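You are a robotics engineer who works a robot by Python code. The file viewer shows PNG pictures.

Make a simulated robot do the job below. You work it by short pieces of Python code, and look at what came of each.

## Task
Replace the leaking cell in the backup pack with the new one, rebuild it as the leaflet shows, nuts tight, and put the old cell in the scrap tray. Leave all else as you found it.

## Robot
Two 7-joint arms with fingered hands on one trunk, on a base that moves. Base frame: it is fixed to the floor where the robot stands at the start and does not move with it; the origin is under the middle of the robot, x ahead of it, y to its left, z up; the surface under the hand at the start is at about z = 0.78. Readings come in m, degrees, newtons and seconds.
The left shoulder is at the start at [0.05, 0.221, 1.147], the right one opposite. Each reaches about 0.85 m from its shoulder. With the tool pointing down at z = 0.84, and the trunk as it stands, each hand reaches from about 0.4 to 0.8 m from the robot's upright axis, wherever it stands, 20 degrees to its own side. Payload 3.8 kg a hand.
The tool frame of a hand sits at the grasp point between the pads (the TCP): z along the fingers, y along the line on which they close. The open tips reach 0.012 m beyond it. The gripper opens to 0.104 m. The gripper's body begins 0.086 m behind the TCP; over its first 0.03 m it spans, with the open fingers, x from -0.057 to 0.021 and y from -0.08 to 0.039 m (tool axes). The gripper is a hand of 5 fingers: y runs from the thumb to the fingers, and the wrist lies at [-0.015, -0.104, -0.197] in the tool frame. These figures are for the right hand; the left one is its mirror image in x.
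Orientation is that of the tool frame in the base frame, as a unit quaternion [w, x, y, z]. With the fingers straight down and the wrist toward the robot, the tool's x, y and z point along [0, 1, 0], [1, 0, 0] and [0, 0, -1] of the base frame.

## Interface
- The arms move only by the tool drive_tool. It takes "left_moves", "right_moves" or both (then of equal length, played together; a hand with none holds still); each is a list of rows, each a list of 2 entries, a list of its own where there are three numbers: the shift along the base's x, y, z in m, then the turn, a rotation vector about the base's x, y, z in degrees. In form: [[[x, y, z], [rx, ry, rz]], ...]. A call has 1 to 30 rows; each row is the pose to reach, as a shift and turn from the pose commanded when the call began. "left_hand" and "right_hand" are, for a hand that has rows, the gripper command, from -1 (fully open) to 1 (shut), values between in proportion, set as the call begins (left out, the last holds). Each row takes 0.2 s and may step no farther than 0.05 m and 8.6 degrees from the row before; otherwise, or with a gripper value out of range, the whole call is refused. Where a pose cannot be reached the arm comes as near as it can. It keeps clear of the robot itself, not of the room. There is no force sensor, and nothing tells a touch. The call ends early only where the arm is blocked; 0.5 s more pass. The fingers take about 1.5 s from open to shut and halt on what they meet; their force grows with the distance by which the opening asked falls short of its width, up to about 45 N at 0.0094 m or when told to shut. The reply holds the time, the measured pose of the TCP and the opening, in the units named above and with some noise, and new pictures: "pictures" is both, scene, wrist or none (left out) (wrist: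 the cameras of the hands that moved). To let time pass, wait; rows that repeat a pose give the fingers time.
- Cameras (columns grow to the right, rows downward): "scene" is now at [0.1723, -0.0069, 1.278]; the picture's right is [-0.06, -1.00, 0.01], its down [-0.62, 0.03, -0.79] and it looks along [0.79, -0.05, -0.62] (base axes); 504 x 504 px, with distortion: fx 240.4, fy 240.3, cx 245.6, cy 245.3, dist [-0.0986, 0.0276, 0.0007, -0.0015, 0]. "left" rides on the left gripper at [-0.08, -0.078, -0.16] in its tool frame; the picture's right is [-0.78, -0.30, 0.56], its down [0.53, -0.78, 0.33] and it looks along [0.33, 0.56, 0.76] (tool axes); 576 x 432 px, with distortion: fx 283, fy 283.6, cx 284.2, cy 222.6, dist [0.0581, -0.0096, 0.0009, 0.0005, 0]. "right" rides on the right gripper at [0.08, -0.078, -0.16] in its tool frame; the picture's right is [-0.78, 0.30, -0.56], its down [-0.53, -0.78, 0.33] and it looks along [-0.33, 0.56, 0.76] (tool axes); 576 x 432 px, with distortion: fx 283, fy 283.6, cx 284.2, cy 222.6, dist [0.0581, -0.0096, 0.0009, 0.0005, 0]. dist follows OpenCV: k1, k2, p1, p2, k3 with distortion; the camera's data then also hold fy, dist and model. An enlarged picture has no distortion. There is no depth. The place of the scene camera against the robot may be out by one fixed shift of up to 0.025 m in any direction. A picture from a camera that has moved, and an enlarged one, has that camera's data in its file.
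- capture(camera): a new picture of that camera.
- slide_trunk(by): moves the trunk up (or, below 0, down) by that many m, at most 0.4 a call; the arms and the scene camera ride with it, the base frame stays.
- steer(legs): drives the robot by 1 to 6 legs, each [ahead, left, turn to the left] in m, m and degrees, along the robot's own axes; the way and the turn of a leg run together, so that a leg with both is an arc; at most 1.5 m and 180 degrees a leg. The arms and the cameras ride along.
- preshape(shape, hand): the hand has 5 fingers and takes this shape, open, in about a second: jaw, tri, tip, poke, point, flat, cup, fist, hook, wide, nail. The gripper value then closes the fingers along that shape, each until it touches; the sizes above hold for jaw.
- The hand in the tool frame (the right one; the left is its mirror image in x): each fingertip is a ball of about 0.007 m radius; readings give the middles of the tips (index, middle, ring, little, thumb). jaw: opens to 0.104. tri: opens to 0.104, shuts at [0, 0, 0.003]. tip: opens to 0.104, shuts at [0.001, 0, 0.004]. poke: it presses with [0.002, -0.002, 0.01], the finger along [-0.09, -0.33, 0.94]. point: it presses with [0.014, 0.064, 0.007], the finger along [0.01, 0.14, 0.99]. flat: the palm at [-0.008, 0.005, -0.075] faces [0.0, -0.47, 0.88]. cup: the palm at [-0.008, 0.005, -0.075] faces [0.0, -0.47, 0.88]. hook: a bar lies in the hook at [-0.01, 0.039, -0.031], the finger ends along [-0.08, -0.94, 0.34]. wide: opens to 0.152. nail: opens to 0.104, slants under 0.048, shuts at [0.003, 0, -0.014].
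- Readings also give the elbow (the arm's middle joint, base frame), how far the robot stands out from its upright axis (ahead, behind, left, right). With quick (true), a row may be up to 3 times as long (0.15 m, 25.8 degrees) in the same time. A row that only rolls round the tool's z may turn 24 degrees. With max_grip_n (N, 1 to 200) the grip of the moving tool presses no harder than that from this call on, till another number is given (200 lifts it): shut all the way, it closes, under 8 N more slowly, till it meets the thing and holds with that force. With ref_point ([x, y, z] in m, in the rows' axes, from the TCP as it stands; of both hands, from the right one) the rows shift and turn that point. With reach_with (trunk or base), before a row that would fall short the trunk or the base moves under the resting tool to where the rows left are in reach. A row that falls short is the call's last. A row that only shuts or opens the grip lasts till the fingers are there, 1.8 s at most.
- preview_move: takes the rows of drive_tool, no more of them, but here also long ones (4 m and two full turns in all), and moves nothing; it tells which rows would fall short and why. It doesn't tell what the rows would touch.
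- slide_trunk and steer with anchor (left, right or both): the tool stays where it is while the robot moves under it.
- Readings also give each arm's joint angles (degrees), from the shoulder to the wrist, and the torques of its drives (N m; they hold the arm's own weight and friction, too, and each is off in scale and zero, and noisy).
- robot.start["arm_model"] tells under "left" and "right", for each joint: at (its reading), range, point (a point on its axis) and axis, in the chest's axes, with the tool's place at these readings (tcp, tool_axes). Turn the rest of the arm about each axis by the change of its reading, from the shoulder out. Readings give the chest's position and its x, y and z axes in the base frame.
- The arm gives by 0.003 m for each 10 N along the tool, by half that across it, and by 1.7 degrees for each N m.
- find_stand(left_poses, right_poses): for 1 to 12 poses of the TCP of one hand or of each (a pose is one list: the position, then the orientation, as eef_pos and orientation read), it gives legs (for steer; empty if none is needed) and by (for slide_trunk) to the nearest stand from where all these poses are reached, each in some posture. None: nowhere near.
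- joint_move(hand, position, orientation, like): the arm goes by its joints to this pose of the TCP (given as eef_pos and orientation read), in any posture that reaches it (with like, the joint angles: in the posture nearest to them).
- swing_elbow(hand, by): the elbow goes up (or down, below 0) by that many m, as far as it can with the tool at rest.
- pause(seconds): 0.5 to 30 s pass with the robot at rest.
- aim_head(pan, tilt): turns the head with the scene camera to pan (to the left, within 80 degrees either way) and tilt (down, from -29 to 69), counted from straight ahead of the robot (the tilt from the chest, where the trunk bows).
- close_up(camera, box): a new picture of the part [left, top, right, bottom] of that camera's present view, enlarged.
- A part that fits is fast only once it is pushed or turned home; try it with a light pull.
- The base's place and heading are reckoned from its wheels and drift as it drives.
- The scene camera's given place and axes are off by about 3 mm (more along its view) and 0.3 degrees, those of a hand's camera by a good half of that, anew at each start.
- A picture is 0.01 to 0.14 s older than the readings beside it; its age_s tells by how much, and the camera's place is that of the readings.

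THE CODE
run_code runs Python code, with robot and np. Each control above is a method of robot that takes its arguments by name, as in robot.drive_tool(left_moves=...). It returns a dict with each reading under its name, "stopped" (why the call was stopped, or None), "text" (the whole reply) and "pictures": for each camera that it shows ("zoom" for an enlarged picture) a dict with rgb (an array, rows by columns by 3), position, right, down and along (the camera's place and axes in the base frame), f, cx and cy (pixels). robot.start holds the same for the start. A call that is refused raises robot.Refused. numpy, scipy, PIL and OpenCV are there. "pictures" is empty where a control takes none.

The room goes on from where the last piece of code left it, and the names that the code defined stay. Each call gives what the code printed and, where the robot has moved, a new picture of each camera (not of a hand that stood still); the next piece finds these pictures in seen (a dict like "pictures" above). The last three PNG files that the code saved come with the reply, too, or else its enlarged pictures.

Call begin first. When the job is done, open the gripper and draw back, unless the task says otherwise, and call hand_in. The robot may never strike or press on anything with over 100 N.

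Request:
begin()

```text
The code runs in /workdir/runs/start0.
clock: 0.0
left_eef_pos: [0.4699, 0.1616, 1.0306]
left_orientation: [-0.001, 0.707, 0.707, 0.0]
left_width: 0.1036
left_shape: jaw
left_fingertips: [[-0.0059, 0.0581, 0.0029], [0.0113, 0.0585, 0.0037], [0.0279, 0.0601, 0.0003], [0.0423, 0.0569, -0.0186], [-0.0008, -0.059, 0.0021]]
left_joint angles: [54.0, 34.1, -25.4, 127.6, 38.7, -115.0, 43.4]
left_joint torques: [12.57, 1.95, 4.95, 1.95, -0.51, 0.57, 0.11]
left_elbow: [0.2477, 0.3743, 0.9938]
right_eef_pos: [0.4919, -0.2121, 1.0126]
right_orientation: [0.0, 0.707, 0.707, -0.001]
right_width: 0.1039
right_shape: jaw
right_fingertips: [[0.0058, 0.0589, 0.0026], [-0.0106, 0.0586, 0.004], [-0.0283, 0.0589, -0.0002], [-0.0438, 0.0572, -0.0192], [0.0003, -0.0587, 0.0017]]
right_joint angles: [64.7, 59.2, -41.0, 124.3, -123.8, 92.4, -130.3]
right_joint torques: [13.01, 3.92, 8.99, 0.82, -0.84, -0.35, -0.06]
right_elbow: [0.2011, -0.4628, 1.0728]
trunk travel left (down, up): [-0.225, 0.231]
robot x, y, heading: [-0.0028, 0.0016, -0.2]
stands out: [0.568, 0.36, 0.448, 0.54]
chest position: [0.0115, -0.0001, 1.1523]
chest axes: [[0.99, 0.0, -0.1411], [0.0, 1.0, 0.0], [0.1411, 0.0, 0.99]]
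head pan, tilt: [-3.5, 30.0]
at 0 s; pictures: scene, right, left
```

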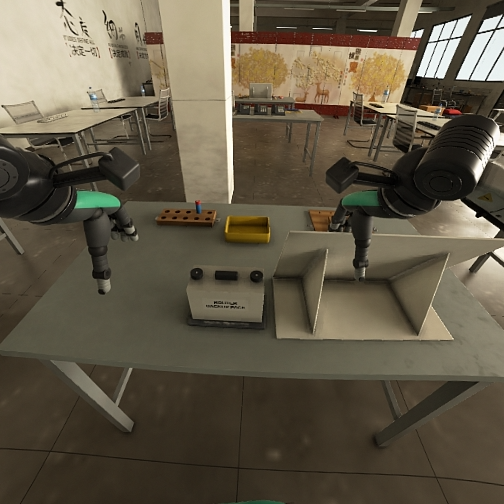

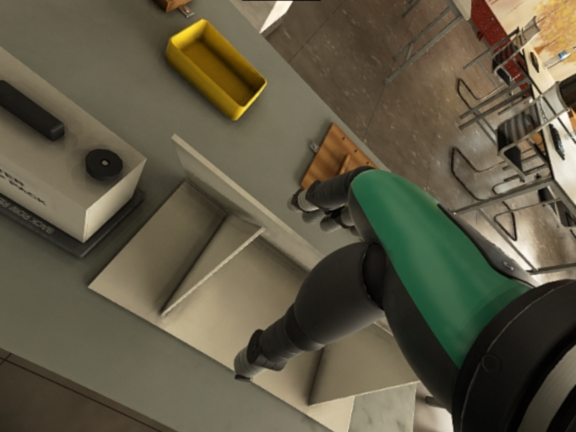

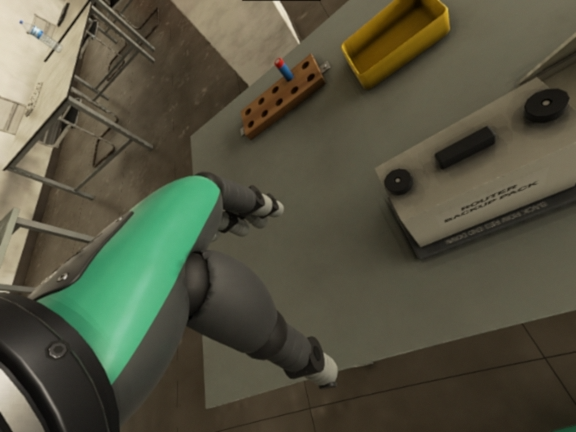

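```python
import json
print(robot.start.keys())
print({k:v for k,v in robot.start.items() if k not in('pictures','text')})
for k,p in robot.start['pictures'].items():
    print(k,{a:(b if a!='rgb' else b.shape) for a,b in p.items()})
from PIL import Image
r=robot.close_up(camera='scene',box=[170,250,290,370]); Image.fromarray(r['pictures']['zoom']['rgb']).save('a.png')
print(r['text'])
r=robot.close_up(camera='scene',box=[145,170,285,310]); Image.fromarray(r['pictures']['zoom']['rgb']).save('b.png')
r=robot.close_up(camera='scene',box=[260,170,504,414]); Image.fromarray(r['pictures']['zoom']['rgb']).save('c.png')
```

```text
dict_keys(['stopped', 'text', 'clock', 'left_eef_pos', 'left_orientation', 'left_width', 'left_shape', 'left_fingertips', 'left_joint angles', 'left_joint torques', 'left_elbow', 'right_eef_pos', 'right_orientation', 'right_width', 'right_shape', 'right_fingertips', 'right_joint angles', 'right_joint torques', 'right_elbow', 'trunk travel left (down, up)', 'robot x, y, heading', 'stands out', 'chest position', 'chest axes', 'head pan, tilt', 'pictures', 'arm_model'])
{'stopped': None, 'clock': 0.0, 'left_eef_pos': [0.4699, 0.1616, 1.0306], 'left_orientation': [-0.001, 0.707, 0.707, 0.0], 'left_width': 0.1036, 'left_shape': 'jaw', 'left_fingertips': [[-0.0059, 0.0581, 0.0029], [0.0113, 0.0585, 0.0037], [0.0279, 0.0601, 0.0003], [0.0423, 0.0569, -0.0186], [-0.0008, -0.059, 0.0021]], 'left_joint angles': [54.0, 34.1, -25.4, 127.6, 38.7, -115.0, 43.4], 'left_joint torques': [12.57, 1.95, 4.95, 1.95, -0.51, 0.57, 0.11], 'left_elbow': [0.2477, 0.3743, 0.9938], 'right_eef_pos': [0.4919, -0.2121, 1.0126], 'right_orientation': [0.0, 0.707, 0.707, -0.001], 'right_width': 0.1039, 'right_shape': 'jaw', 'right_fingertips': [[0.0058, 0.0589, 0.0026], [-0.0106, 0.0586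, 0.004], [-0.0283, 0.0589, -0.0002], [-0.0438, 0.0572, -0.0192], [0.0003, -0.0587, 0.0017]], 'right_joint angles': [64.7, 59.2, -41.0, 124.3, -123.8, 92.4, -130.3], 'right_joint torques': [13.01, 3.92, 8.99, 0.82, -0.84, -0.35, -0.06], 'right_elbow': [0.2011, -0.4628, 1.0728], 'trunk travel left (down, up)': [-0.225, 0.231], 'robot x, y, heading': [-0.0028, 0.0016, -0.2], 'stands out': [0.568, 0.36, 0.448, 0.54], 'chest position': [0.0115, -0.0001, 1.1523], 'chest axes': [[0.99, 0.0, -0.1411], [0.0, 1.0, 0.0], [0.1411, 0.0, 0.99]], 'head pan, tilt': [-3.5, 30.0], 'arm_model': {'left': {'at': [53.98, 34.06, -25.37, 127.61, 38.66, -115.0, 43.42], 'range': [[-66.0, 170.0], [-23.0, 147.0], [-147.0, 147.0], [2.0, 144.0], [-164.0, 164.0], [-115.0, 115.0], [-172.0, 172.0]], 'point': [[0.0397, 0.1521, 0.0002], [0.0397, 0.2211, 0.0002], [0.0984, 0.2702, -0.0424], [0.2569, 0.3742, -0.1246], [0.303, 0.3155, -0.0451], [0.34, 0.1766, 0.1254], [0.3789, 0.1766, 0.0866]], 'axis': [[0.0, -1.0, 0.0], [0.5879, 0.0, 0.809], [-0.6702, -0.56, 0.487], [0.1575, -0.7486, -0.644], [-0.1656, 0.6229, -0.7646], [-0.4851, -0.7264, -0.4868], [-0.7083, -0.0002, 0.706]], 'slides': [False, False, False, False, False, False, False], 'tcp': [0.4711, 0.1616, -0.0551], 'tool_axes': [[-0.0002, 1.0, 0.0], [0.99, 0.0002, 0.1408], [0.1408, 0.0, -0.99]]}, 'right': {'at': [64.68, 59.18, -41.04, 124.33, -123.78, 92.44, -130.3], 'range': [[-66.0, 170.0], [-23.0, 147.0], [-147.0, 147.0], [2.0, 144.0], [-164.0, 164.0], [-115.0, 115.0], [-172.0, 172.0]], 'point': [[0.0397, -0.1521, 0.0002], [0.0397, -0.2211, 0.0002], [0.0803, -0.2963, -0.019], [0.1996, -0.4619, -0.0507], [0.2695, -0.3973, 0.0025], [0.3645, -0.2273, 0.1112], [0.4034, -0.2273, 0.0724]], 'axis': [[0.0, -1.0, 0.0], [-0.4274, 0.0, -0.9041], [0.4632, -0.8588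, -0.219], [-0.3049, -0.3864, 0.8704], [0.426, 0.7621, 0.4876], [-0.5384, 0.6466, -0.5403], [0.7082, -0.0002, -0.706]], 'slides': [False, False, False, False, False, False, False], 'tcp': [0.4957, -0.2123, -0.0693], 'tool_axes': [[0.0, 1.0, -0.0002], [0.99, 0.0, 0.1408], [0.1408, -0.0002, -0.99]]}}}
scene {'position': array([ 0.1723, -0.0069,  1.278 ]), 'right': array([-0.0608, -0.9981,  0.0086]), 'down': array([-0.6156,  0.0307, -0.7874]), 'along': array([ 0.7857, -0.0532, -0.6163]), 'f': 240.4, 'cx': 245.6, 'cy': 245.3, 'fy': 240.3, 'dist': array([-0.0986,  0.0276,  0.0007, -0.0015,  0.    ]), 'model': 'radial', 'age_s': 0.022, 'rgb': (504, 504, 3)}
right {'position': array([ 0.416 , -0.1322,  1.1734]), 'right': array([ 0.2963, -0.7761,  0.5567]), 'down': array([-0.7777, -0.5344, -0.3311]), 'along': array([ 0.5545, -0.3347, -0.7619]), 'f': 283.0, 'cx': 284.2, 'cy': 222.6, 'fy': 283.6, 'dist': array([ 0.0581, -0.0096,  0.0009,  0.0005,  0.    ]), 'model': 'radial', 'age_s': 0.046, 'rgb': (432, 576, 3)}
left {'position': array([0.3929, 0.0822, 1.1905]), 'right': array([-0.2964, -0.7755, -0.5574]), 'down': array([-0.7765,  0.5354, -0.3322]), 'along': array([ 0.556 ,  0.3344, -0.7609]), 'f': 283.0, 'cx': 284.2, 'cy': 222.6, 'fy': 283.6, 'dist': array([ 0.0581, -0.0096,  0.0009,  0.0005,  0.    ]), 'model': 'radial', 'age_s': 0.036, 'rgb': (432, 576, 3)}
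4.06 times; it has an f, cx and cy of its own
at 0 s; pictures: a.png, b.png, c.png
```

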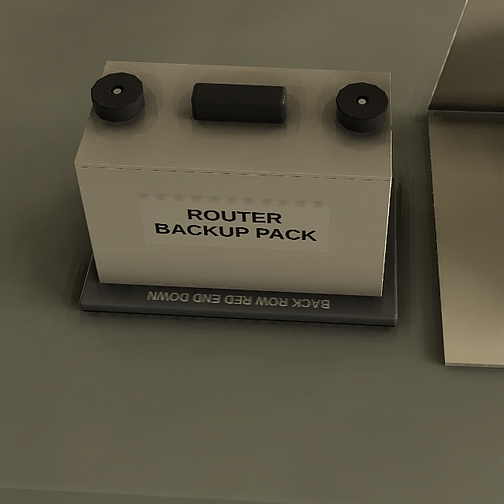

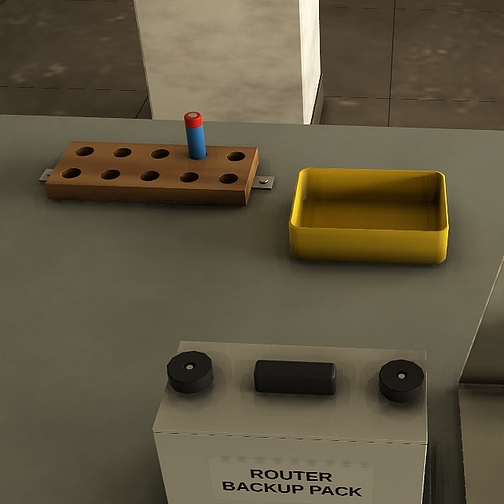

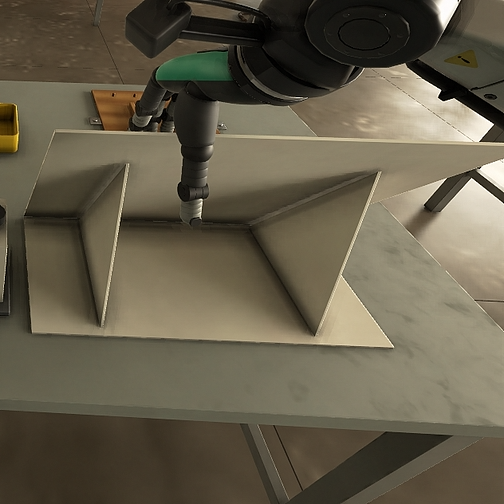

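```python
import time, cv2
from scipy.spatial.transform import Rotation as R
def save(p,name):
    Image.fromarray(p['rgb']).save(name)
def ray(p,u,v):
    fx=p['f']; fy=p.get('fy',fx)
    d=p.get('dist',None)
    if d is not None:
        K=np.array([[fx,0,p['cx']],[0,fy,p['cy']],[0,0,1.]])
        xy=cv2.undistortPointsIter(np.array([[[u,v]]],float),K,np.array(d,float),None,None,(3,100,1e-9))[0,0]
    else: xy=np.array([(u-p['cx'])/fx,(v-p['cy'])/fy])
    r=xy[0]*np.array(p['right'])+xy[1]*np.array(p['down'])+np.array(p['along'])
    return np.array(p['position']),r/np.linalg.norm(r)
def onz(p,u,v,z):
    o,r=ray(p,u,v); return o+r*(z-o[2])/r[2]
def proj(p,X):
    X=np.atleast_2d(X)-p['position']
    c=np.stack([X@p['right'],X@p['down'],X@p['along']],1)
    K=np.array([[p['f'],0,p['cx']],[0,p.get('fy',p['f']),p['cy']],[0,0,1.]])
    d=np.array(p.get('dist',np.zeros(5)),float)
    return cv2.projectPoints(c,np.zeros(3),np.zeros(3),K,d)[0][:,0]
def tri(obs):
    A=np.zeros((3,3));b=np.zeros(3);rs=[]
    for p,u,v in obs:
        o,r=ray(p,u,v);M=np.eye(3)-np.outer(r,r);A+=M;b+=M@o;rs.append((o,M))
    X=np.linalg.solve(A,b)
    return X,[float(np.linalg.norm(M@(X-o))) for o,M in rs]
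np.set_printoptions(precision=4,suppress=True,linewidth=160)
S0=robot.start['pictures']
for nm,uv in dict(tl=(0,353),tr=(503,381),farL=(140,202),farR=(395,208),baseL=(187,325),baseR=(265,329),standL=(274,338),standR=(453,340),rack=(186,222),tray=(247,243)).items():
    print(nm,onz(S0['scene'],*uv,0.78))
ims=[]
for pan,tilt in [(55,30),(-55,30)]:
    r=robot.aim_head(pan=pan,tilt=tilt); ims.append(r['pictures']['scene'])
save(ims[0],'a.png');save(ims[1],'b.png')
r=robot.aim_head(pan=0,tilt=30)
```

```text
tl [0.4455 0.5208 0.78  ]
tr [ 0.3236 -0.5588  0.78  ]
farL [1.1431 0.4002 0.78  ]
farR [ 1.0446 -0.7342  0.78  ]
baseL [0.5068 0.108  0.78  ]
baseR [ 0.4866 -0.0761  0.78  ]
standL [ 0.4619 -0.0938  0.78  ]
standR [ 0.4188 -0.5207  0.78  ]
rack [0.964  0.1703 0.78  ]
tray [ 0.8196 -0.0554  0.78  ]
at 6 s; pictures: scene, a.png, b.png
```

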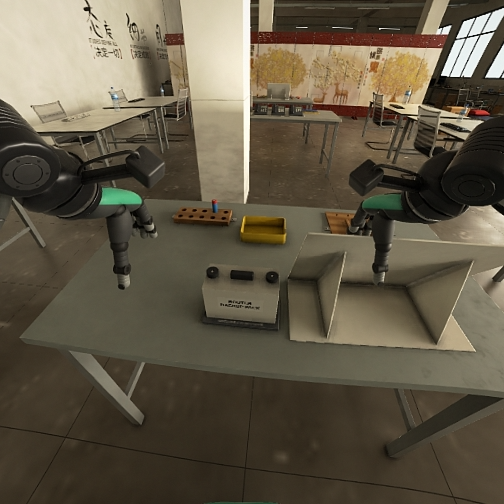

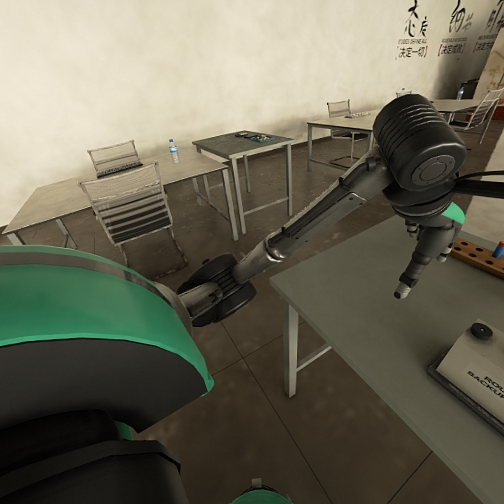

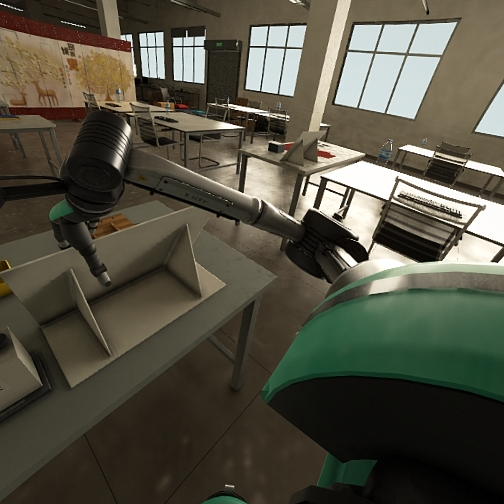

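```python
L,Rr=ims
for nm,uv in dict(chairleg=(185,268),tleg1=(237,240),tleg2=(243,235),t2leg=(290,216),t3leg=(310,168),ownleg=(290,396)).items(): print('L',nm,onz(L,*uv,0))
for nm,uv in dict(corner=(271,276),t1=(228,166),t2=(232,158),t2b=(293,139),t3=(306,122)).items(): print('Lz',nm,onz(L,*uv,0.78))
for nm,uv in dict(ownleg=(236,388),leg=(293,206),leg2=(238,180)).items(): print('R',nm,onz(Rr,*uv,0))
for nm,uv in dict(corner=(277,278),farcorner=(158,201),t1=(305,170),t1b=(238,150),t2=(320,177),t2b=(460,262)).items(): print('Rz',nm,onz(Rr,*uv,0.78))
r=robot.close_up(camera='scene',box=[170,130,290,250]); save(r['pictures']['zoom'],'a.png')
zp=r['pictures']['zoom']
```

```text
L chairleg [0.5    1.8026 0.    ]
L tleg1 [1.0793 1.8419 0.    ]
L tleg2 [1.1746 1.8745 0.    ]
L t2leg [1.7736 1.8178 0.    ]
L t3leg [3.1695 2.7788 0.    ]
L ownleg [0.4854 0.4722 0.    ]
Lz corner [0.4635 0.5332 0.78  ]
Lz t1 [1.0144 1.6756 0.78  ]
Lz t2 [1.1596 1.8463 0.78  ]
Lz t2b [1.9165 1.8996 0.78  ]
Lz t3 [2.7923 2.53   0.78  ]
R ownleg [ 0.372  -0.6163  0.    ]
R leg [ 1.158  -2.9156  0.    ]
R leg2 [ 2.2119 -3.1037  0.    ]
Rz corner [ 0.3233 -0.6503  0.78  ]
Rz farcorner [ 1.0129 -0.7334  0.78  ]
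Rz t1 [ 0.7626 -1.9084  0.78  ]
Rz t1b [ 1.421  -1.9136  0.78  ]
Rz t2 [ 0.6157 -1.849   0.78  ]
Rz t2b [-0.2579 -1.3027  0.78  ]
at 6 s; pictures: a.png
```

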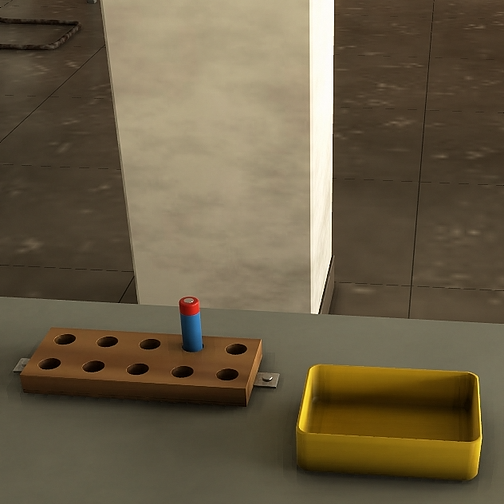

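```python
print(onz(zp,335,283,0),onz(zp,324,314,0))
for uv in [(311,300),(137,300)]:
    o,r_=ray(zp,*uv); print([o+r_*(x-o[0])/r_[0] for x in (1.8,2.0,2.2,2.4)])
r=robot.steer(legs=[[-0.3,0,0]]); print(r['text'])
P1=r['pictures']['scene']
r=robot.aim_head(pan=70,tilt=25); PL=r['pictures']['scene']; save(PL,'a.png')
r=robot.aim_head(pan=-70,tilt=25); PR=r['pictures']['scene']; save(PR,'b.png')
r=robot.aim_head(pan=0,tilt=25)
```

```text
[ 2.7475 -0.047   0.    ] [ 2.5613 -0.0146  0.    ]
[array([1.8   , 0.0142, 0.436 ]), array([2.    , 0.0159, 0.3326]), array([2.2   , 0.0176, 0.2291]), array([2.4   , 0.0193, 0.1256])]
[array([1.8   , 0.3343, 0.4359]), array([2.    , 0.3754, 0.3324]), array([2.2   , 0.4164, 0.2289]), array([2.4   , 0.4575, 0.1255])]
clock: 19.4
left_eef_pos: [0.1726, 0.1626, 1.0325]
left_orientation: [0.0, 0.706, 0.709, -0.001]
left_width: 0.1036
left_shape: jaw
left_fingertips: [[-0.0059, 0.0581, 0.0029], [0.0113, 0.0585, 0.0037], [0.0279, 0.0601, 0.0003], [0.0423, 0.0569, -0.0186], [-0.0008, -0.059, 0.0021]]
left_joint angles: [54.0, 34.1, -25.4, 127.6, 38.7, -115.0, 43.4]
left_joint torques: [12.43, 1.92, 4.93, 2.16, -0.56, 0.61, 0.11]
left_elbow: [-0.0487, 0.3728, 0.9885]
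right_eef_pos: [0.195, -0.2126, 1.0142]
right_orientation: [0.001, 0.706, 0.708, 0.0]
right_width: 0.1018
right_shape: jaw
right_fingertips: [[0.0058, 0.0589, 0.0026], [-0.0106, 0.0586, 0.004], [-0.0285, 0.0598, -0.0002], [-0.0438, 0.0572, -0.0192], [0.0003, -0.0587, 0.0017]]
right_joint angles: [64.7, 59.2, -41.0, 124.3, -123.8, 92.4, -130.3]
right_joint torques: [12.48, 3.99, 8.74, 0.66, -0.81, -0.34, -0.05]
right_elbow: [-0.0941, -0.4631, 1.0731]
trunk travel left (down, up): [-0.225, 0.231]
robot x, y, heading: [-0.3002, 0.0007, 0.3]
stands out: [0.567, 0.368, 0.448, 0.54]
chest position: [-0.2877, 0.0003, 1.1525]
chest axes: [[0.9901, 0.0025, -0.1403], [-0.0025, 1.0, 0.0], [0.1403, 0.0003, 0.9901]]
head pan, tilt: [0.1, 29.9]
at 26 s; pictures: scene, right, left, a.png, b.png
```

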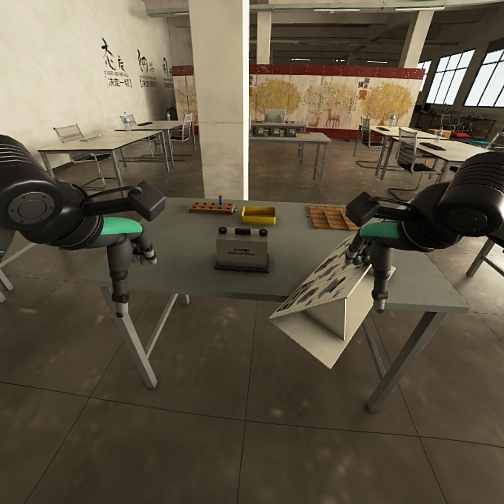

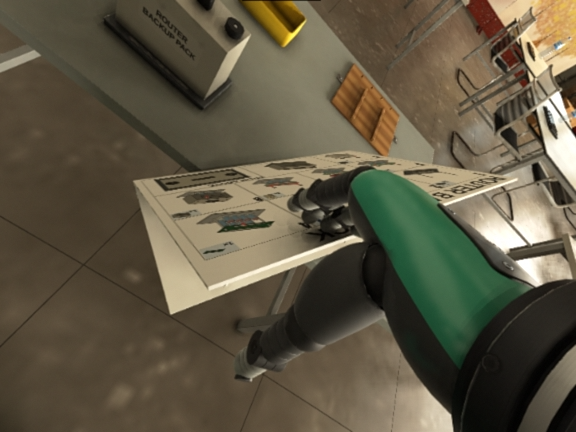

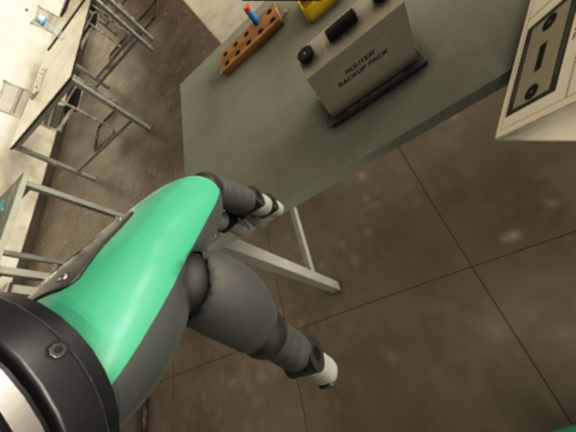

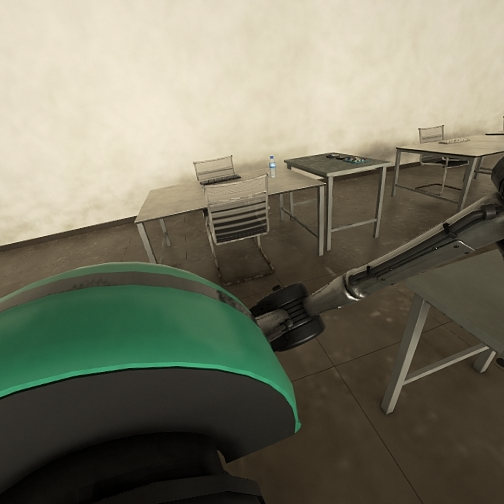

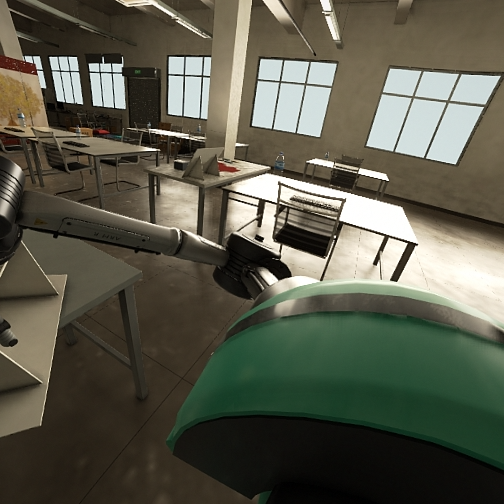

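```python
r=robot.aim_head(pan=-25,tilt=38); A=r['pictures']['scene']; print(r['text'])
z1=robot.close_up(camera='scene',box=[130,130,400,400])['pictures']['zoom']; save(z1,'a.png')
z2=robot.close_up(camera='right',box=[110,100,400,390])['pictures']['zoom']; save(z2,'b.png')
z3=robot.close_up(camera='right',box=[280,100,570,390])['pictures']['zoom']; save(z3,'c.png')
Rw=robot.capture(camera='right')['pictures']['right']
Lw=robot.capture(camera='left')['pictures']['left']
```

```text
clock: 27.0
left_eef_pos: [0.1723, 0.1631, 1.0308]
left_orientation: [0.0, 0.706, 0.709, -0.001]
left_width: 0.1036
left_shape: jaw
left_fingertips: [[-0.0059, 0.0581, 0.0029], [0.0113, 0.0585, 0.0037], [0.0279, 0.0601, 0.0003], [0.0423, 0.0569, -0.0186], [-0.0008, -0.059, 0.0021]]
left_joint angles: [54.0, 34.1, -25.4, 127.6, 38.7, -115.0, 43.4]
left_joint torques: [12.71, 2.01, 4.94, 1.93, -0.52, 0.57, 0.13]
left_elbow: [-0.0487, 0.3728, 0.9885]
right_eef_pos: [0.1953, -0.2105, 1.0147]
right_orientation: [0.001, 0.706, 0.708, 0.0]
right_width: 0.1018
right_shape: jaw
right_fingertips: [[0.0058, 0.0589, 0.0026], [-0.0106, 0.0586, 0.004], [-0.0285, 0.0598, -0.0002], [-0.0438, 0.0572, -0.0192], [0.0003, -0.0587, 0.0017]]
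right_joint angles: [64.7, 59.2, -41.0, 124.4, -123.8, 92.4, -130.3]
right_joint torques: [12.71, 4.34, 8.65, 0.62, -0.79, -0.31, -0.04]
right_elbow: [-0.0941, -0.4631, 1.0731]
trunk travel left (down, up): [-0.225, 0.231]
robot x, y, heading: [-0.3002, 0.0007, 0.3]
stands out: [0.568, 0.368, 0.448, 0.54]
chest position: [-0.2865, -0.0004, 1.1515]
chest axes: [[0.99, 0.0025, -0.1411], [-0.0026, 1.0, 0.0], [0.1411, 0.0004, 0.99]]
head pan, tilt: [-25.0, 38.0]
at 27 s; pictures: scene, a.png, b.png, c.png
```

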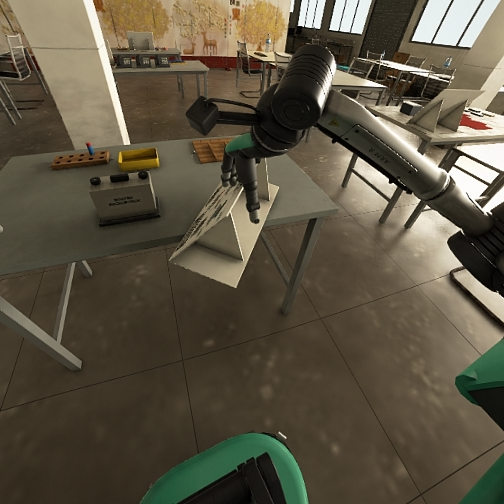

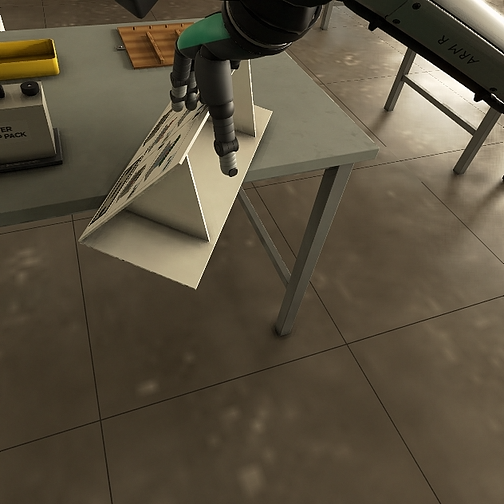

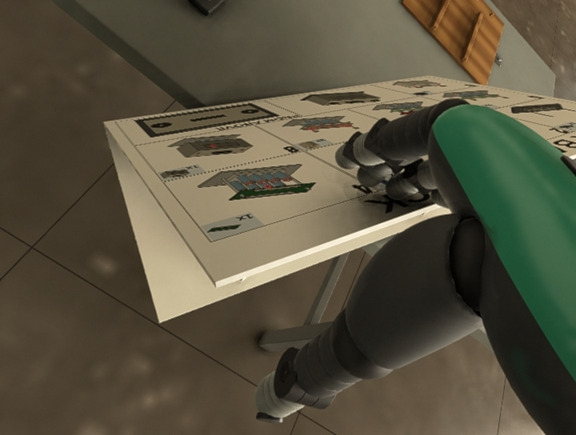

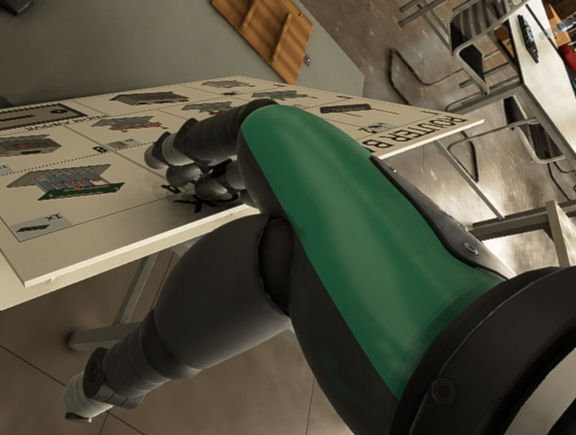

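```python
def crop(p,box,s=4,name='a.png',grid=True):
    im=Image.fromarray(p['rgb']).crop(box).resize(((box[2]-box[0])*s,(box[3]-box[1])*s),Image.BICUBIC)
    a=np.array(im)
    if grid:
        step=20 if (box[2]-box[0])>100 else 10
        for x in range((box[0]//step+1)*step,box[2],step):
            X=int((x+0.5-box[0])*s); cv2.line(a,(X,0),(X,8),(255,255,0),1); cv2.putText(a,str(x),(X-12,20),0,0.35,(255,255,0),1)
        for y in range((box[1]//step+1)*step,box[3],step):
            Y=int((y+0.5-box[1])*s); cv2.line(a,(0,Y),(8,Y),(255,255,0),1); cv2.putText(a,str(y),(10,Y+4),0,0.35,(255,255,0),1)
    Image.fromarray(a).save(name)
crop(S0['scene'],(255,215,504,355),4,'a.png')
crop(S0['right'],(70,110,440,432),3,'b.png')
crop(A,(150,130,350,300),5,'c.png')
```

```text
at 27 s; pictures: a.png, b.png, c.png
```

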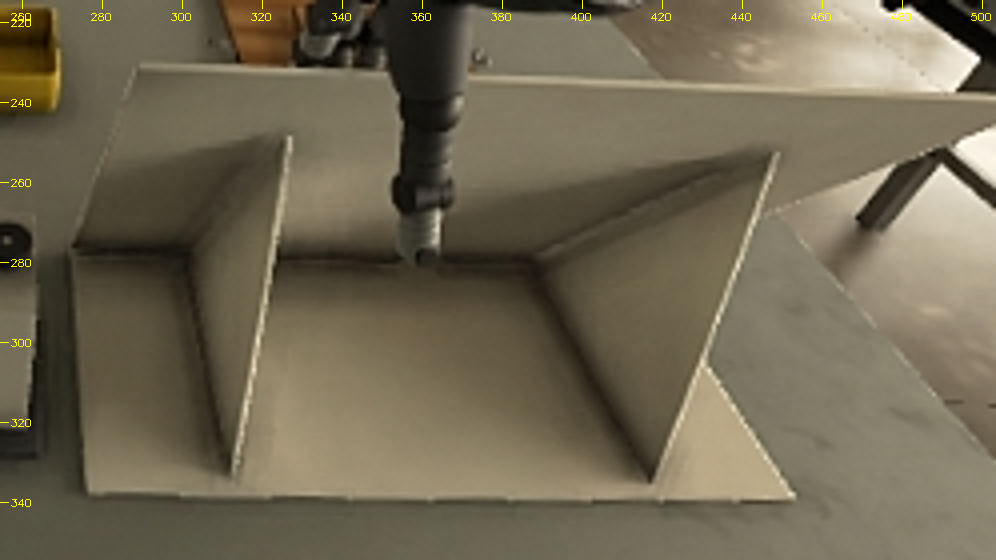

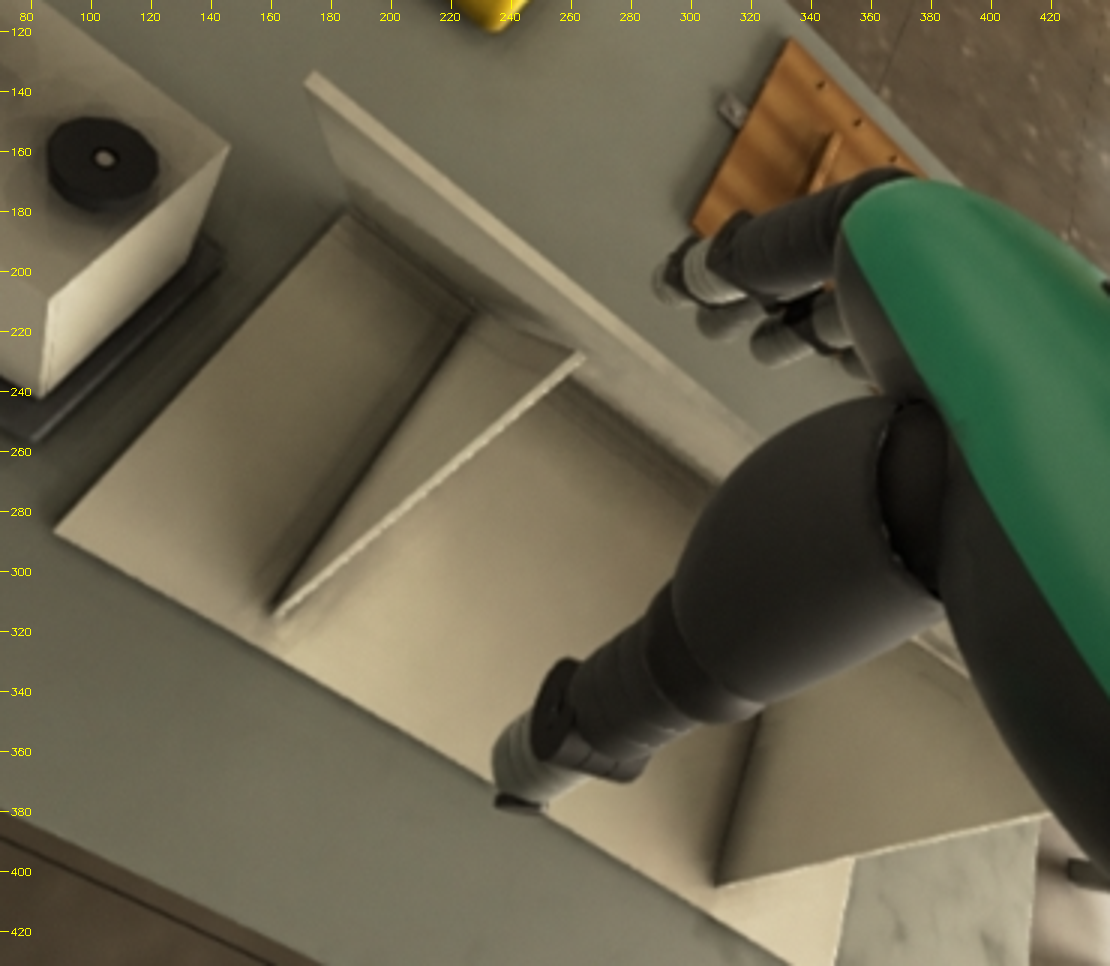

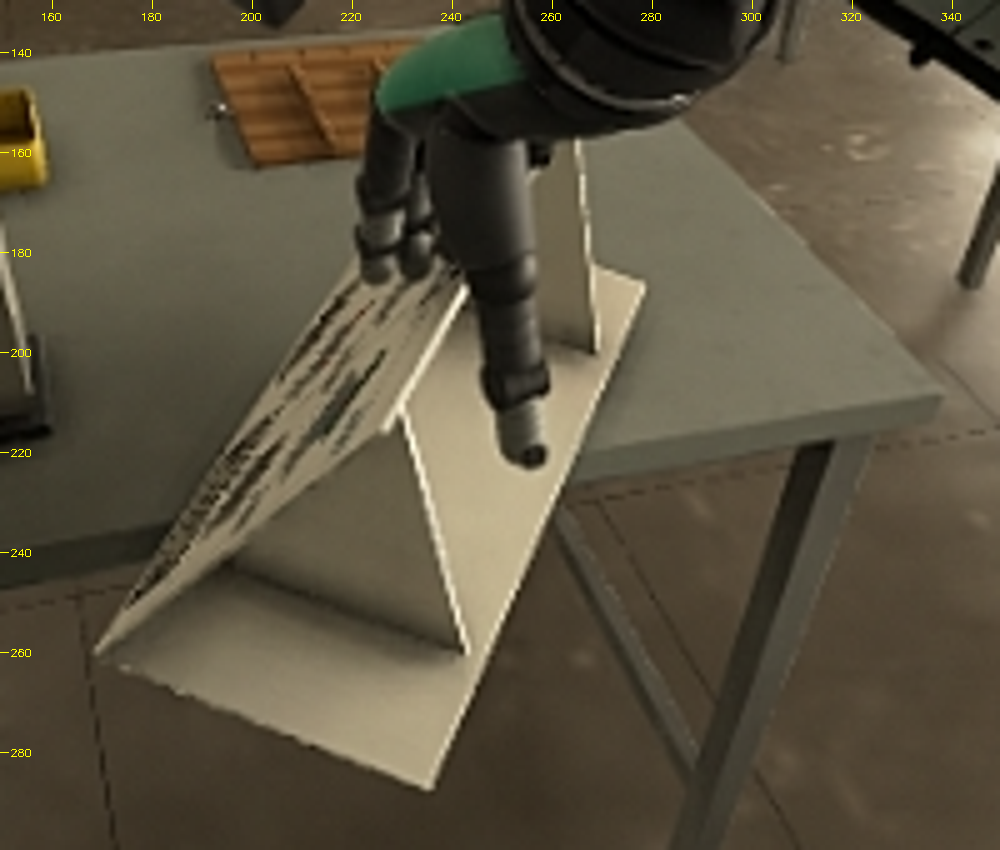

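```python
sc,rc,lc=S0['scene'],S0['right'],S0['left']
print('start')
print('base back L',tri([(sc,276.3,337.8),(rc,87.5,287)]))
print('base front L',tri([(sc,272.5,276.5),(rc,185,180)]))
print('top L',tri([(sc,289,231.5),(rc,171.5,137)]))
print('rib L top',tri([(sc,327,248.5),(rc,263.5,228)]))
print('rib L bot',tri([(sc,312.7,333.5),(rc,161,314.5)]))
print('rib R bot',tri([(sc,417.8,335),(rc,308.5,404.5)]))
print('pack top corner',tri([(sc,263,267),(rc,146,158.5),(lc,540,77)]))
print('nut R',tri([(sc,256.2,274.2),(rc,104.5,162),(lc,548.5,102)]))
print('nut L',tri([(sc,197.7,271.8),(lc,397.5,180.5)]))
for nm,uv in dict(backL=(276.3,337.8),frontL=(272.5,276.5),backR=(453.3,338.5)).items(): print(nm,onz(sc,*uv,0.782))
print('now')
for nm,uv in dict(frontL=(168.3,261),backL=(236,287.5),backR=(278.7,186),corner=(338,208.5),edge=(186,234),edge2=(265,220)).items(): print(nm,onz(A,*uv,0.782))
print('frontL',tri([(A,168.3,261),(Rw,135,180)]))
print('backL',tri([(A,236,287.5),(Rw,170.5,314)]))
print('topL',tri([(A,226.5,216),(Rw,209,289)]))
save(Rw,'a.png'); save(Lw,'b.png')
```

```text
start
base back L (array([ 0.4804, -0.1058,  0.7476]), [0.0008481377969171126, 0.0008481377969171323])
base front L (array([ 0.6764, -0.1243,  0.759 ]), [0.001217537580152092, 0.0012175375801520966])
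top L (array([ 0.5264, -0.1105,  1.0287]), [0.0005407207423822762, 0.0005407207423821345])
rib L top (array([ 0.5482, -0.2045,  0.9677]), [0.0011118401856205743, 0.0011118401856204])
rib L bot (array([ 0.4853, -0.1978,  0.7485]), [0.000684285444387754, 0.0006842854443877147])
rib R bot (array([ 0.4587, -0.4718,  0.7453]), [0.0009355045883371176, 0.0009355045883372756])
pack top corner (array([ 0.5871, -0.0826,  0.8873]), [0.005799593514312358, 0.004276037822998542, 0.004016385634193051])
nut R (array([ 0.552 , -0.0624,  0.9004]), [0.005972891009475496, 0.004227597001580119, 0.004339483558872998])
nut L (array([0.5581, 0.0693, 0.9078]), [0.003336254904507326, 0.0033362549045073005])
backL [ 0.4609 -0.0988  0.782 ]
frontL [ 0.6551 -0.1183  0.782 ]
backR [ 0.4214 -0.5224  0.782 ]
now
frontL [ 0.3005 -0.0566  0.782 ]
backL [ 0.1579 -0.1884  0.782 ]
backR [ 0.5245 -0.5221  0.782 ]
corner [ 0.3271 -0.6523  0.782 ]
edge [ 0.3849 -0.1262  0.782 ]
edge2 [ 0.3601 -0.3746  0.782 ]
frontL (array([ 0.3517, -0.0614,  0.7235]), [0.0038017715007549555, 0.003801771500754978])
backL (array([ 0.1997, -0.2118,  0.714 ]), [0.0031436306349889222, 0.003143630634988977])
topL (array([ 0.1727, -0.1736,  0.9948]), [0.004402907390806936, 0.004402907390806873])
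at 27 s; pictures: a.png, b.png
```

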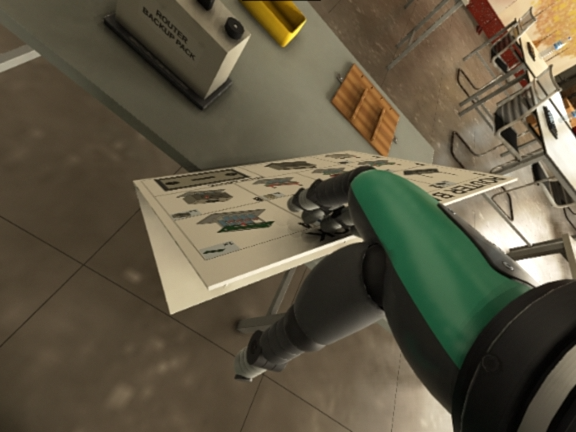

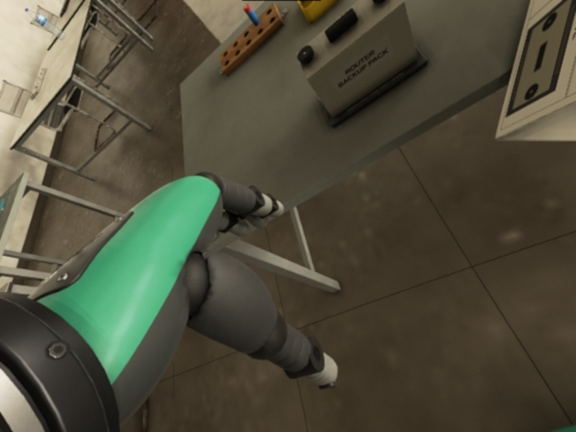

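```python
crop(rc,(0,0,300,270),4,'a.png'); crop(lc,(230,0,576,270),3,'b.png'); crop(sc,(80,180,290,340),5,'c.png')
```

```text
at 27 s; pictures: a.png, b.png, c.png
```

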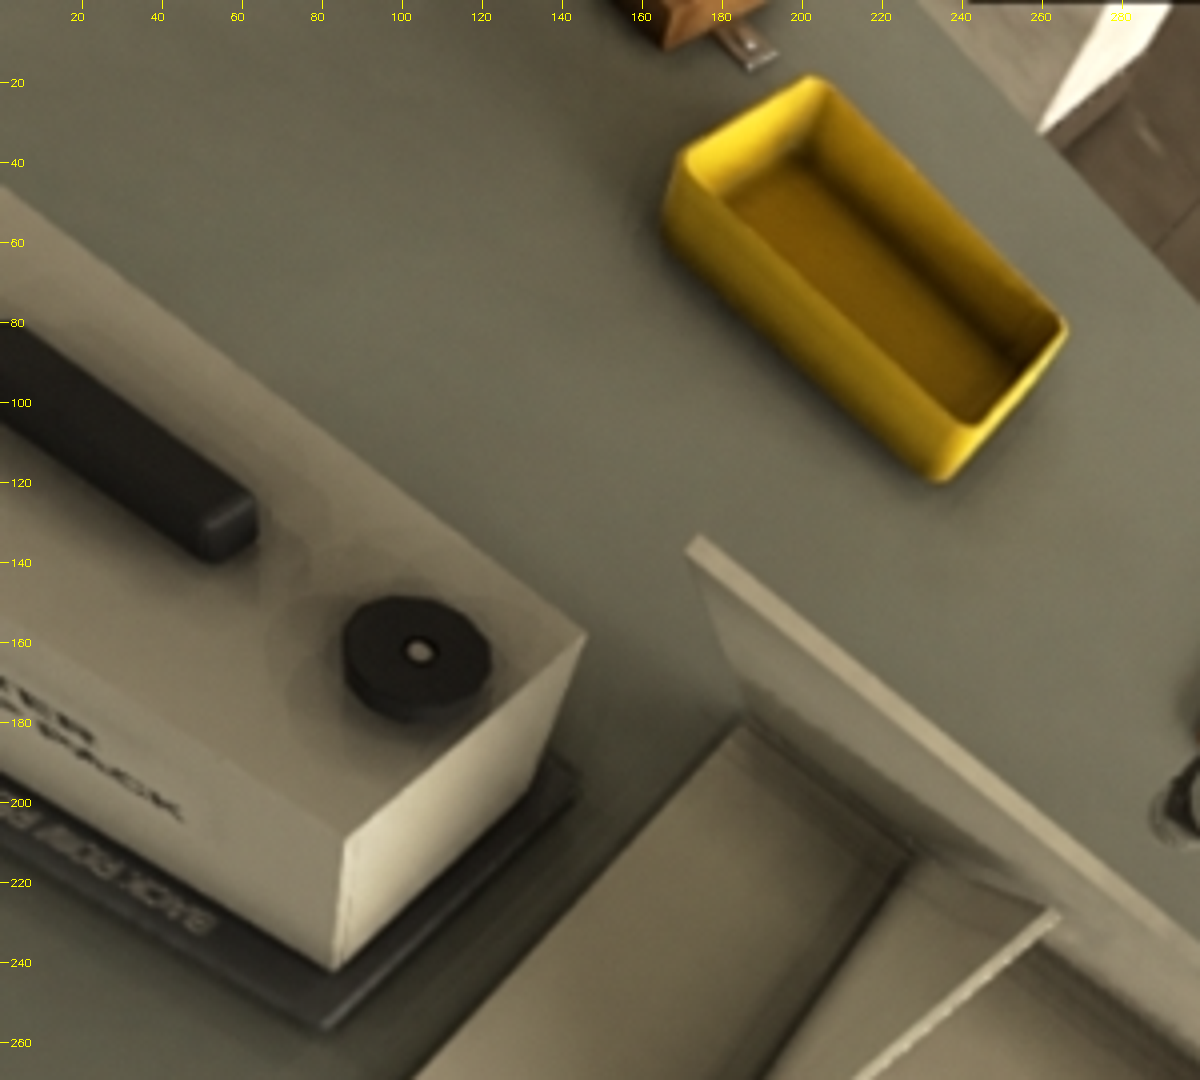

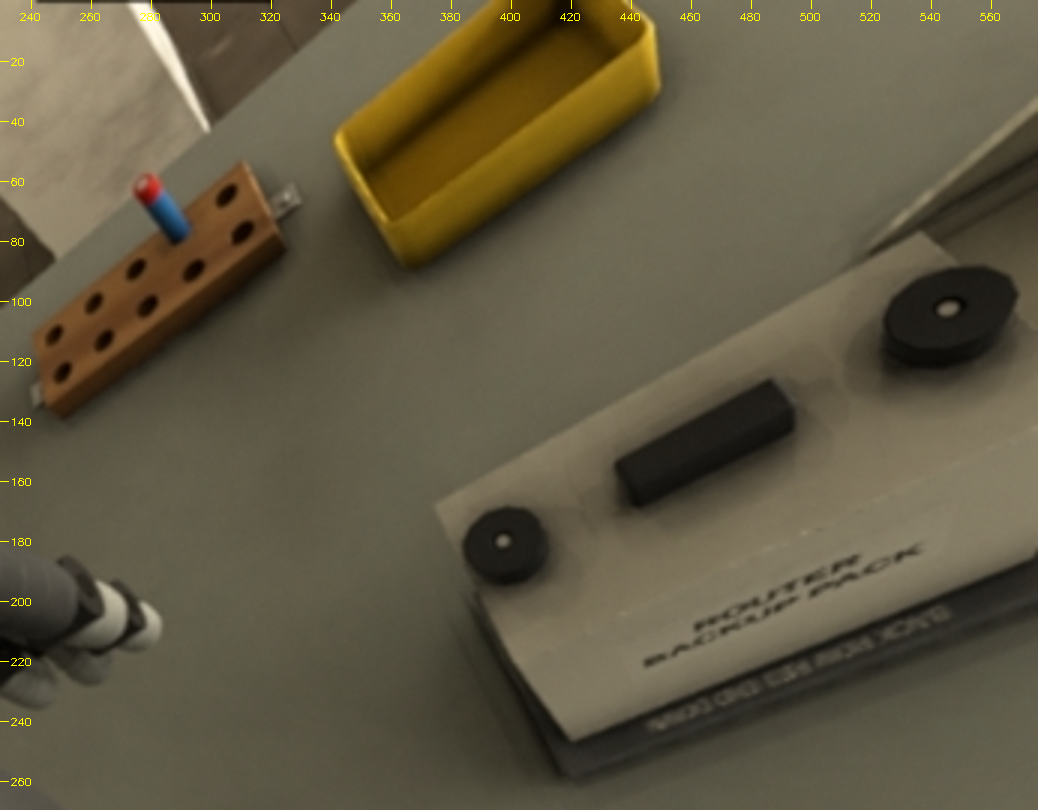

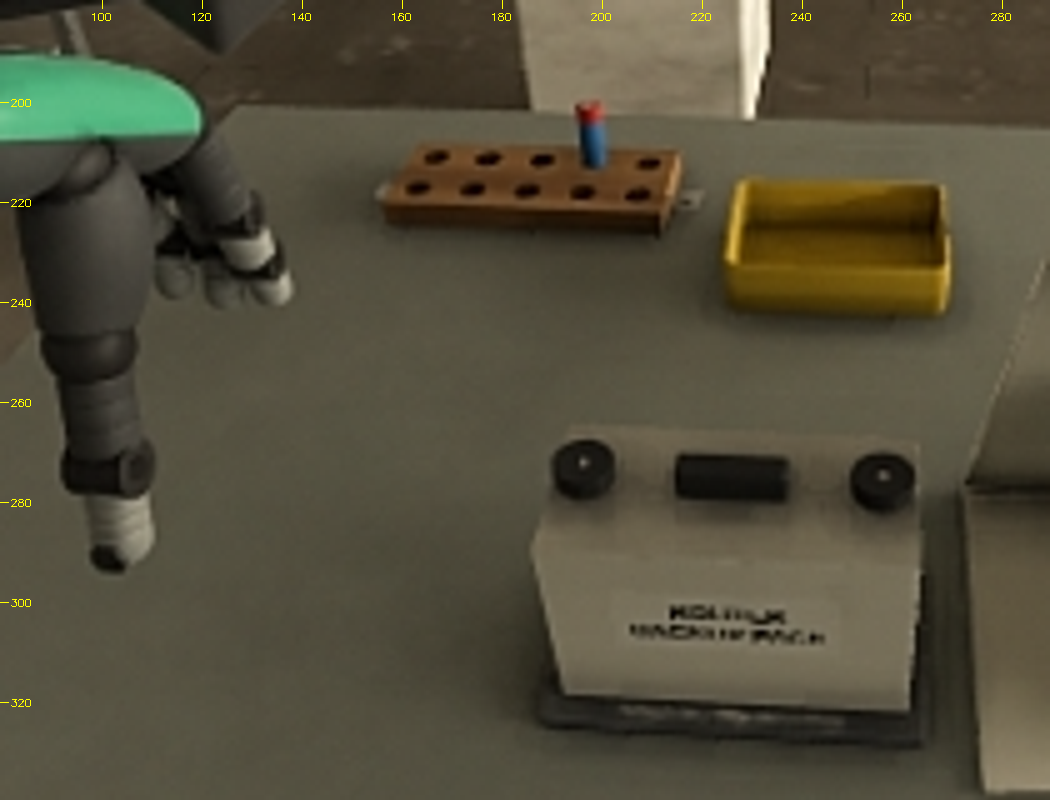

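```python
from scipy.optimize import least_squares
def Rq(q): return R.from_quat([q[1],q[2],q[3],q[0]])
def tips(r,h): return np.array(r[h+'_eef_pos'])+Rq(r[h+'_orientation']).apply(np.array(r[h+'_fingertips']))
def shifted(p,d):
    q=dict(p); q['position']=np.array(p['position'])+d; return q
pts=[[(sc,256.4,274.4),(rc,104.5,162.2),(lc,545.6,102.2)],
     [(sc,263.3,268.3),(rc,146,158),(lc,536.5,76.5)],
     [(sc,217.7,219.5),(rc,187.3,10.8),(lc,325.3,66.3)],
     [(sc,196.5,271.8),(lc,397.5,179.8)],
     [(sc,193,265),(lc,375,167.5)],
     [(sc,261.3,321.3),(rc,83,242)],
     [(sc,192.6,318.3),(lc,420.5,246.5)],
     [(sc,289,231.5),(rc,171.5,137)],
     [(sc,276.3,337.8),(rc,87.5,287)]]
for P in pts[:3]: print(tri(P[1:]))
tl=tips(robot.start,'left'); tr=tips(robot.start,'right')
print(proj(sc,tl),proj(sc,tr)); print(proj(lc,tl),proj(rc,tr))
def res(d):
    out=[]
    for P in pts:
        Q=[(shifted(p,d) if p is sc else p,u,v) for p,u,v in P]
        X,_=tri(Q)
        for p,u,v in Q: out+=list(proj(p,X)[0]-[u,v])
    s=shifted(sc,d)
    out+=list(proj(s,tl[0])[0]-[133.8,236.5])+list(proj(s,tl[2])[0]-[114.5,235.3])
    return np.array(out)
f=least_squares(res,np.zeros(3)); print(f.x,np.round(f.fun,1))
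dS=f.x
```

```text
(array([ 0.5529, -0.0648,  0.9018]), [0.002111248871519215, 0.0021112488715191394])
(array([ 0.5892, -0.0849,  0.8876]), [0.0019163867522181226, 0.0019163867522182922])
(array([0.9808, 0.0403, 0.7786]), [0.0026484840844047145, 0.002648484084404667])
[[142.0742 235.9863]
 [132.821  236.5145]
 [123.5149 234.7574]
 [111.6753 227.2851]
 [116.0458 283.7826]] [[332.5343 231.2936]
 [340.1986 231.757 ]
 [348.9744 229.745 ]
 [359.2254 222.0732]
 [360.3798 272.0531]]
[[276.2912 208.098 ]
 [260.498  219.7946]
 [242.4046 227.7306]
 [213.7116 232.9637]
 [327.477  370.7618]] [[292.3291 208.5552]
 [306.6931 220.5801]
 [326.0874 230.1237]
 [356.2843 234.6757]
 [241.8779 372.2368]]
[ 0.0139 -0.0086 -0.0073] [ 0.1  0.1 -1.6  1.7 -1.8 -1.9  0.1 -0.5 -1.1  2.  -1.8 -0.6 -0.1 -0.1 -0.7  1.5 -0.6 -1.1 -0.4  0.3  0.3 -0.8  0.2 -0.2 -0.2  0.5 -0.1 -0.1  0.1  0.3 -0.4
  0.2  0.4 -0.6 -0.1 -0.1  0.1  0.6  0.   0.  -0.1 -0.1  0.1  0.9  0.2  0.9]
at 27 s; pictures: none, as the robot has not moved
```

```python
sc2=shifted(sc,dS); A2=shifted(A,dS)
print('start')
st={}
for nm,o in dict(backL=[(sc2,276.3,337.8),(rc,87.5,287)],frontL=[(sc2,272.5,276.5),(rc,185,180)],topL=[(sc2,289,231.5),(rc,171.5,137)],
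   ribLt=[(sc2,327,248.5),(rc,263.5,228)],ribLb=[(sc2,312.7,333.5),(rc,161,314.5)],ribRb=[(sc2,417.8,335),(rc,308.5,404.5)]).items():
    st[nm]=tri(o)[0]; print(nm,tri(o))
zt=0.755
for nm,uv in dict(backL=(276.3,337.8),frontL=(272.5,276.5),backR=(453.3,338.5),edgeL=(0,353),edgeM=(250,368),edgeR=(503,375)).items(): print(nm,onz(sc2,*uv,zt))
print('now')
for nm,uv in dict(frontL=(168.3,261),backL=(236,287.5),backR=(278.7,186),corner=(338,208.5),edge=(186,234),edge2=(265,220)).items(): print(nm,onz(A2,*uv,zt))
print('frontL',tri([(A2,168.3,261),(Rw,135,180)]),tri([(Lw,495.5,138.5),(Rw,135,180)]))
print('backL',tri([(A2,236,287.5),(Rw,170.5,314)]))
print('topL',tri([(A2,226.5,216),(Rw,209,289)]))
crop(Rw,(110,120,330,330),5,'a.png'); crop(Rw,(300,90,540,270),4,'b.png'); crop(Lw,(430,0,576,160),5,'c.png')
```

```text
start
backL (array([ 0.4764, -0.108 ,  0.7719]), [7.23925466288121e-05, 7.239254662882801e-05])
frontL (array([ 0.6609, -0.1254,  0.7826]), [0.0003404436495405281, 0.00034044364954063206])
topL (array([ 0.5194, -0.1123,  1.0369]), [0.00032429516843915775, 0.0003242951684391574])
ribLt (array([ 0.5416, -0.2016,  0.9775]), [0.0004057646131009602, 0.00040576461310115565])
ribLb (array([ 0.4812, -0.1947,  0.772 ]), [2.0975671857314183e-05, 2.0975671857321975e-05])
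ribRb (array([ 0.4564, -0.454 ,  0.768 ]), [0.0007083579072784164, 0.0007083579072786117])
backL [ 0.4863 -0.1111  0.755 ]
frontL [ 0.6881 -0.1314  0.755 ]
backR [ 0.4452 -0.5515  0.755 ]
edgeL [0.4691 0.5309 0.755 ]
edgeM [ 0.4182 -0.0438  0.755 ]
edgeR [ 0.3542 -0.5989  0.755 ]
now
frontL [ 0.3325 -0.0657  0.755 ]
backL [ 0.1841 -0.2029  0.755 ]
backR [ 0.5656 -0.5502  0.755 ]
corner [ 0.3602 -0.6858  0.755 ]
edge [ 0.4203 -0.1381  0.755 ]
edge2 [ 0.3945 -0.3967  0.755 ]
frontL (array([ 0.3376, -0.0672,  0.7483]), [0.0014934665810781012, 0.0014934665810781569]) (array([ 0.3263, -0.0709,  0.7617]), [0.003234273798350185, 0.003234273798350093])
backL (array([ 0.1953, -0.2096,  0.7366]), [0.001237448767695622, 0.0012374487676956732])
topL (array([ 0.1704, -0.1738,  1.0014]), [0.002490922823400274, 0.0024909228234001623])
at 27 s; pictures: a.png, b.png, c.png
```

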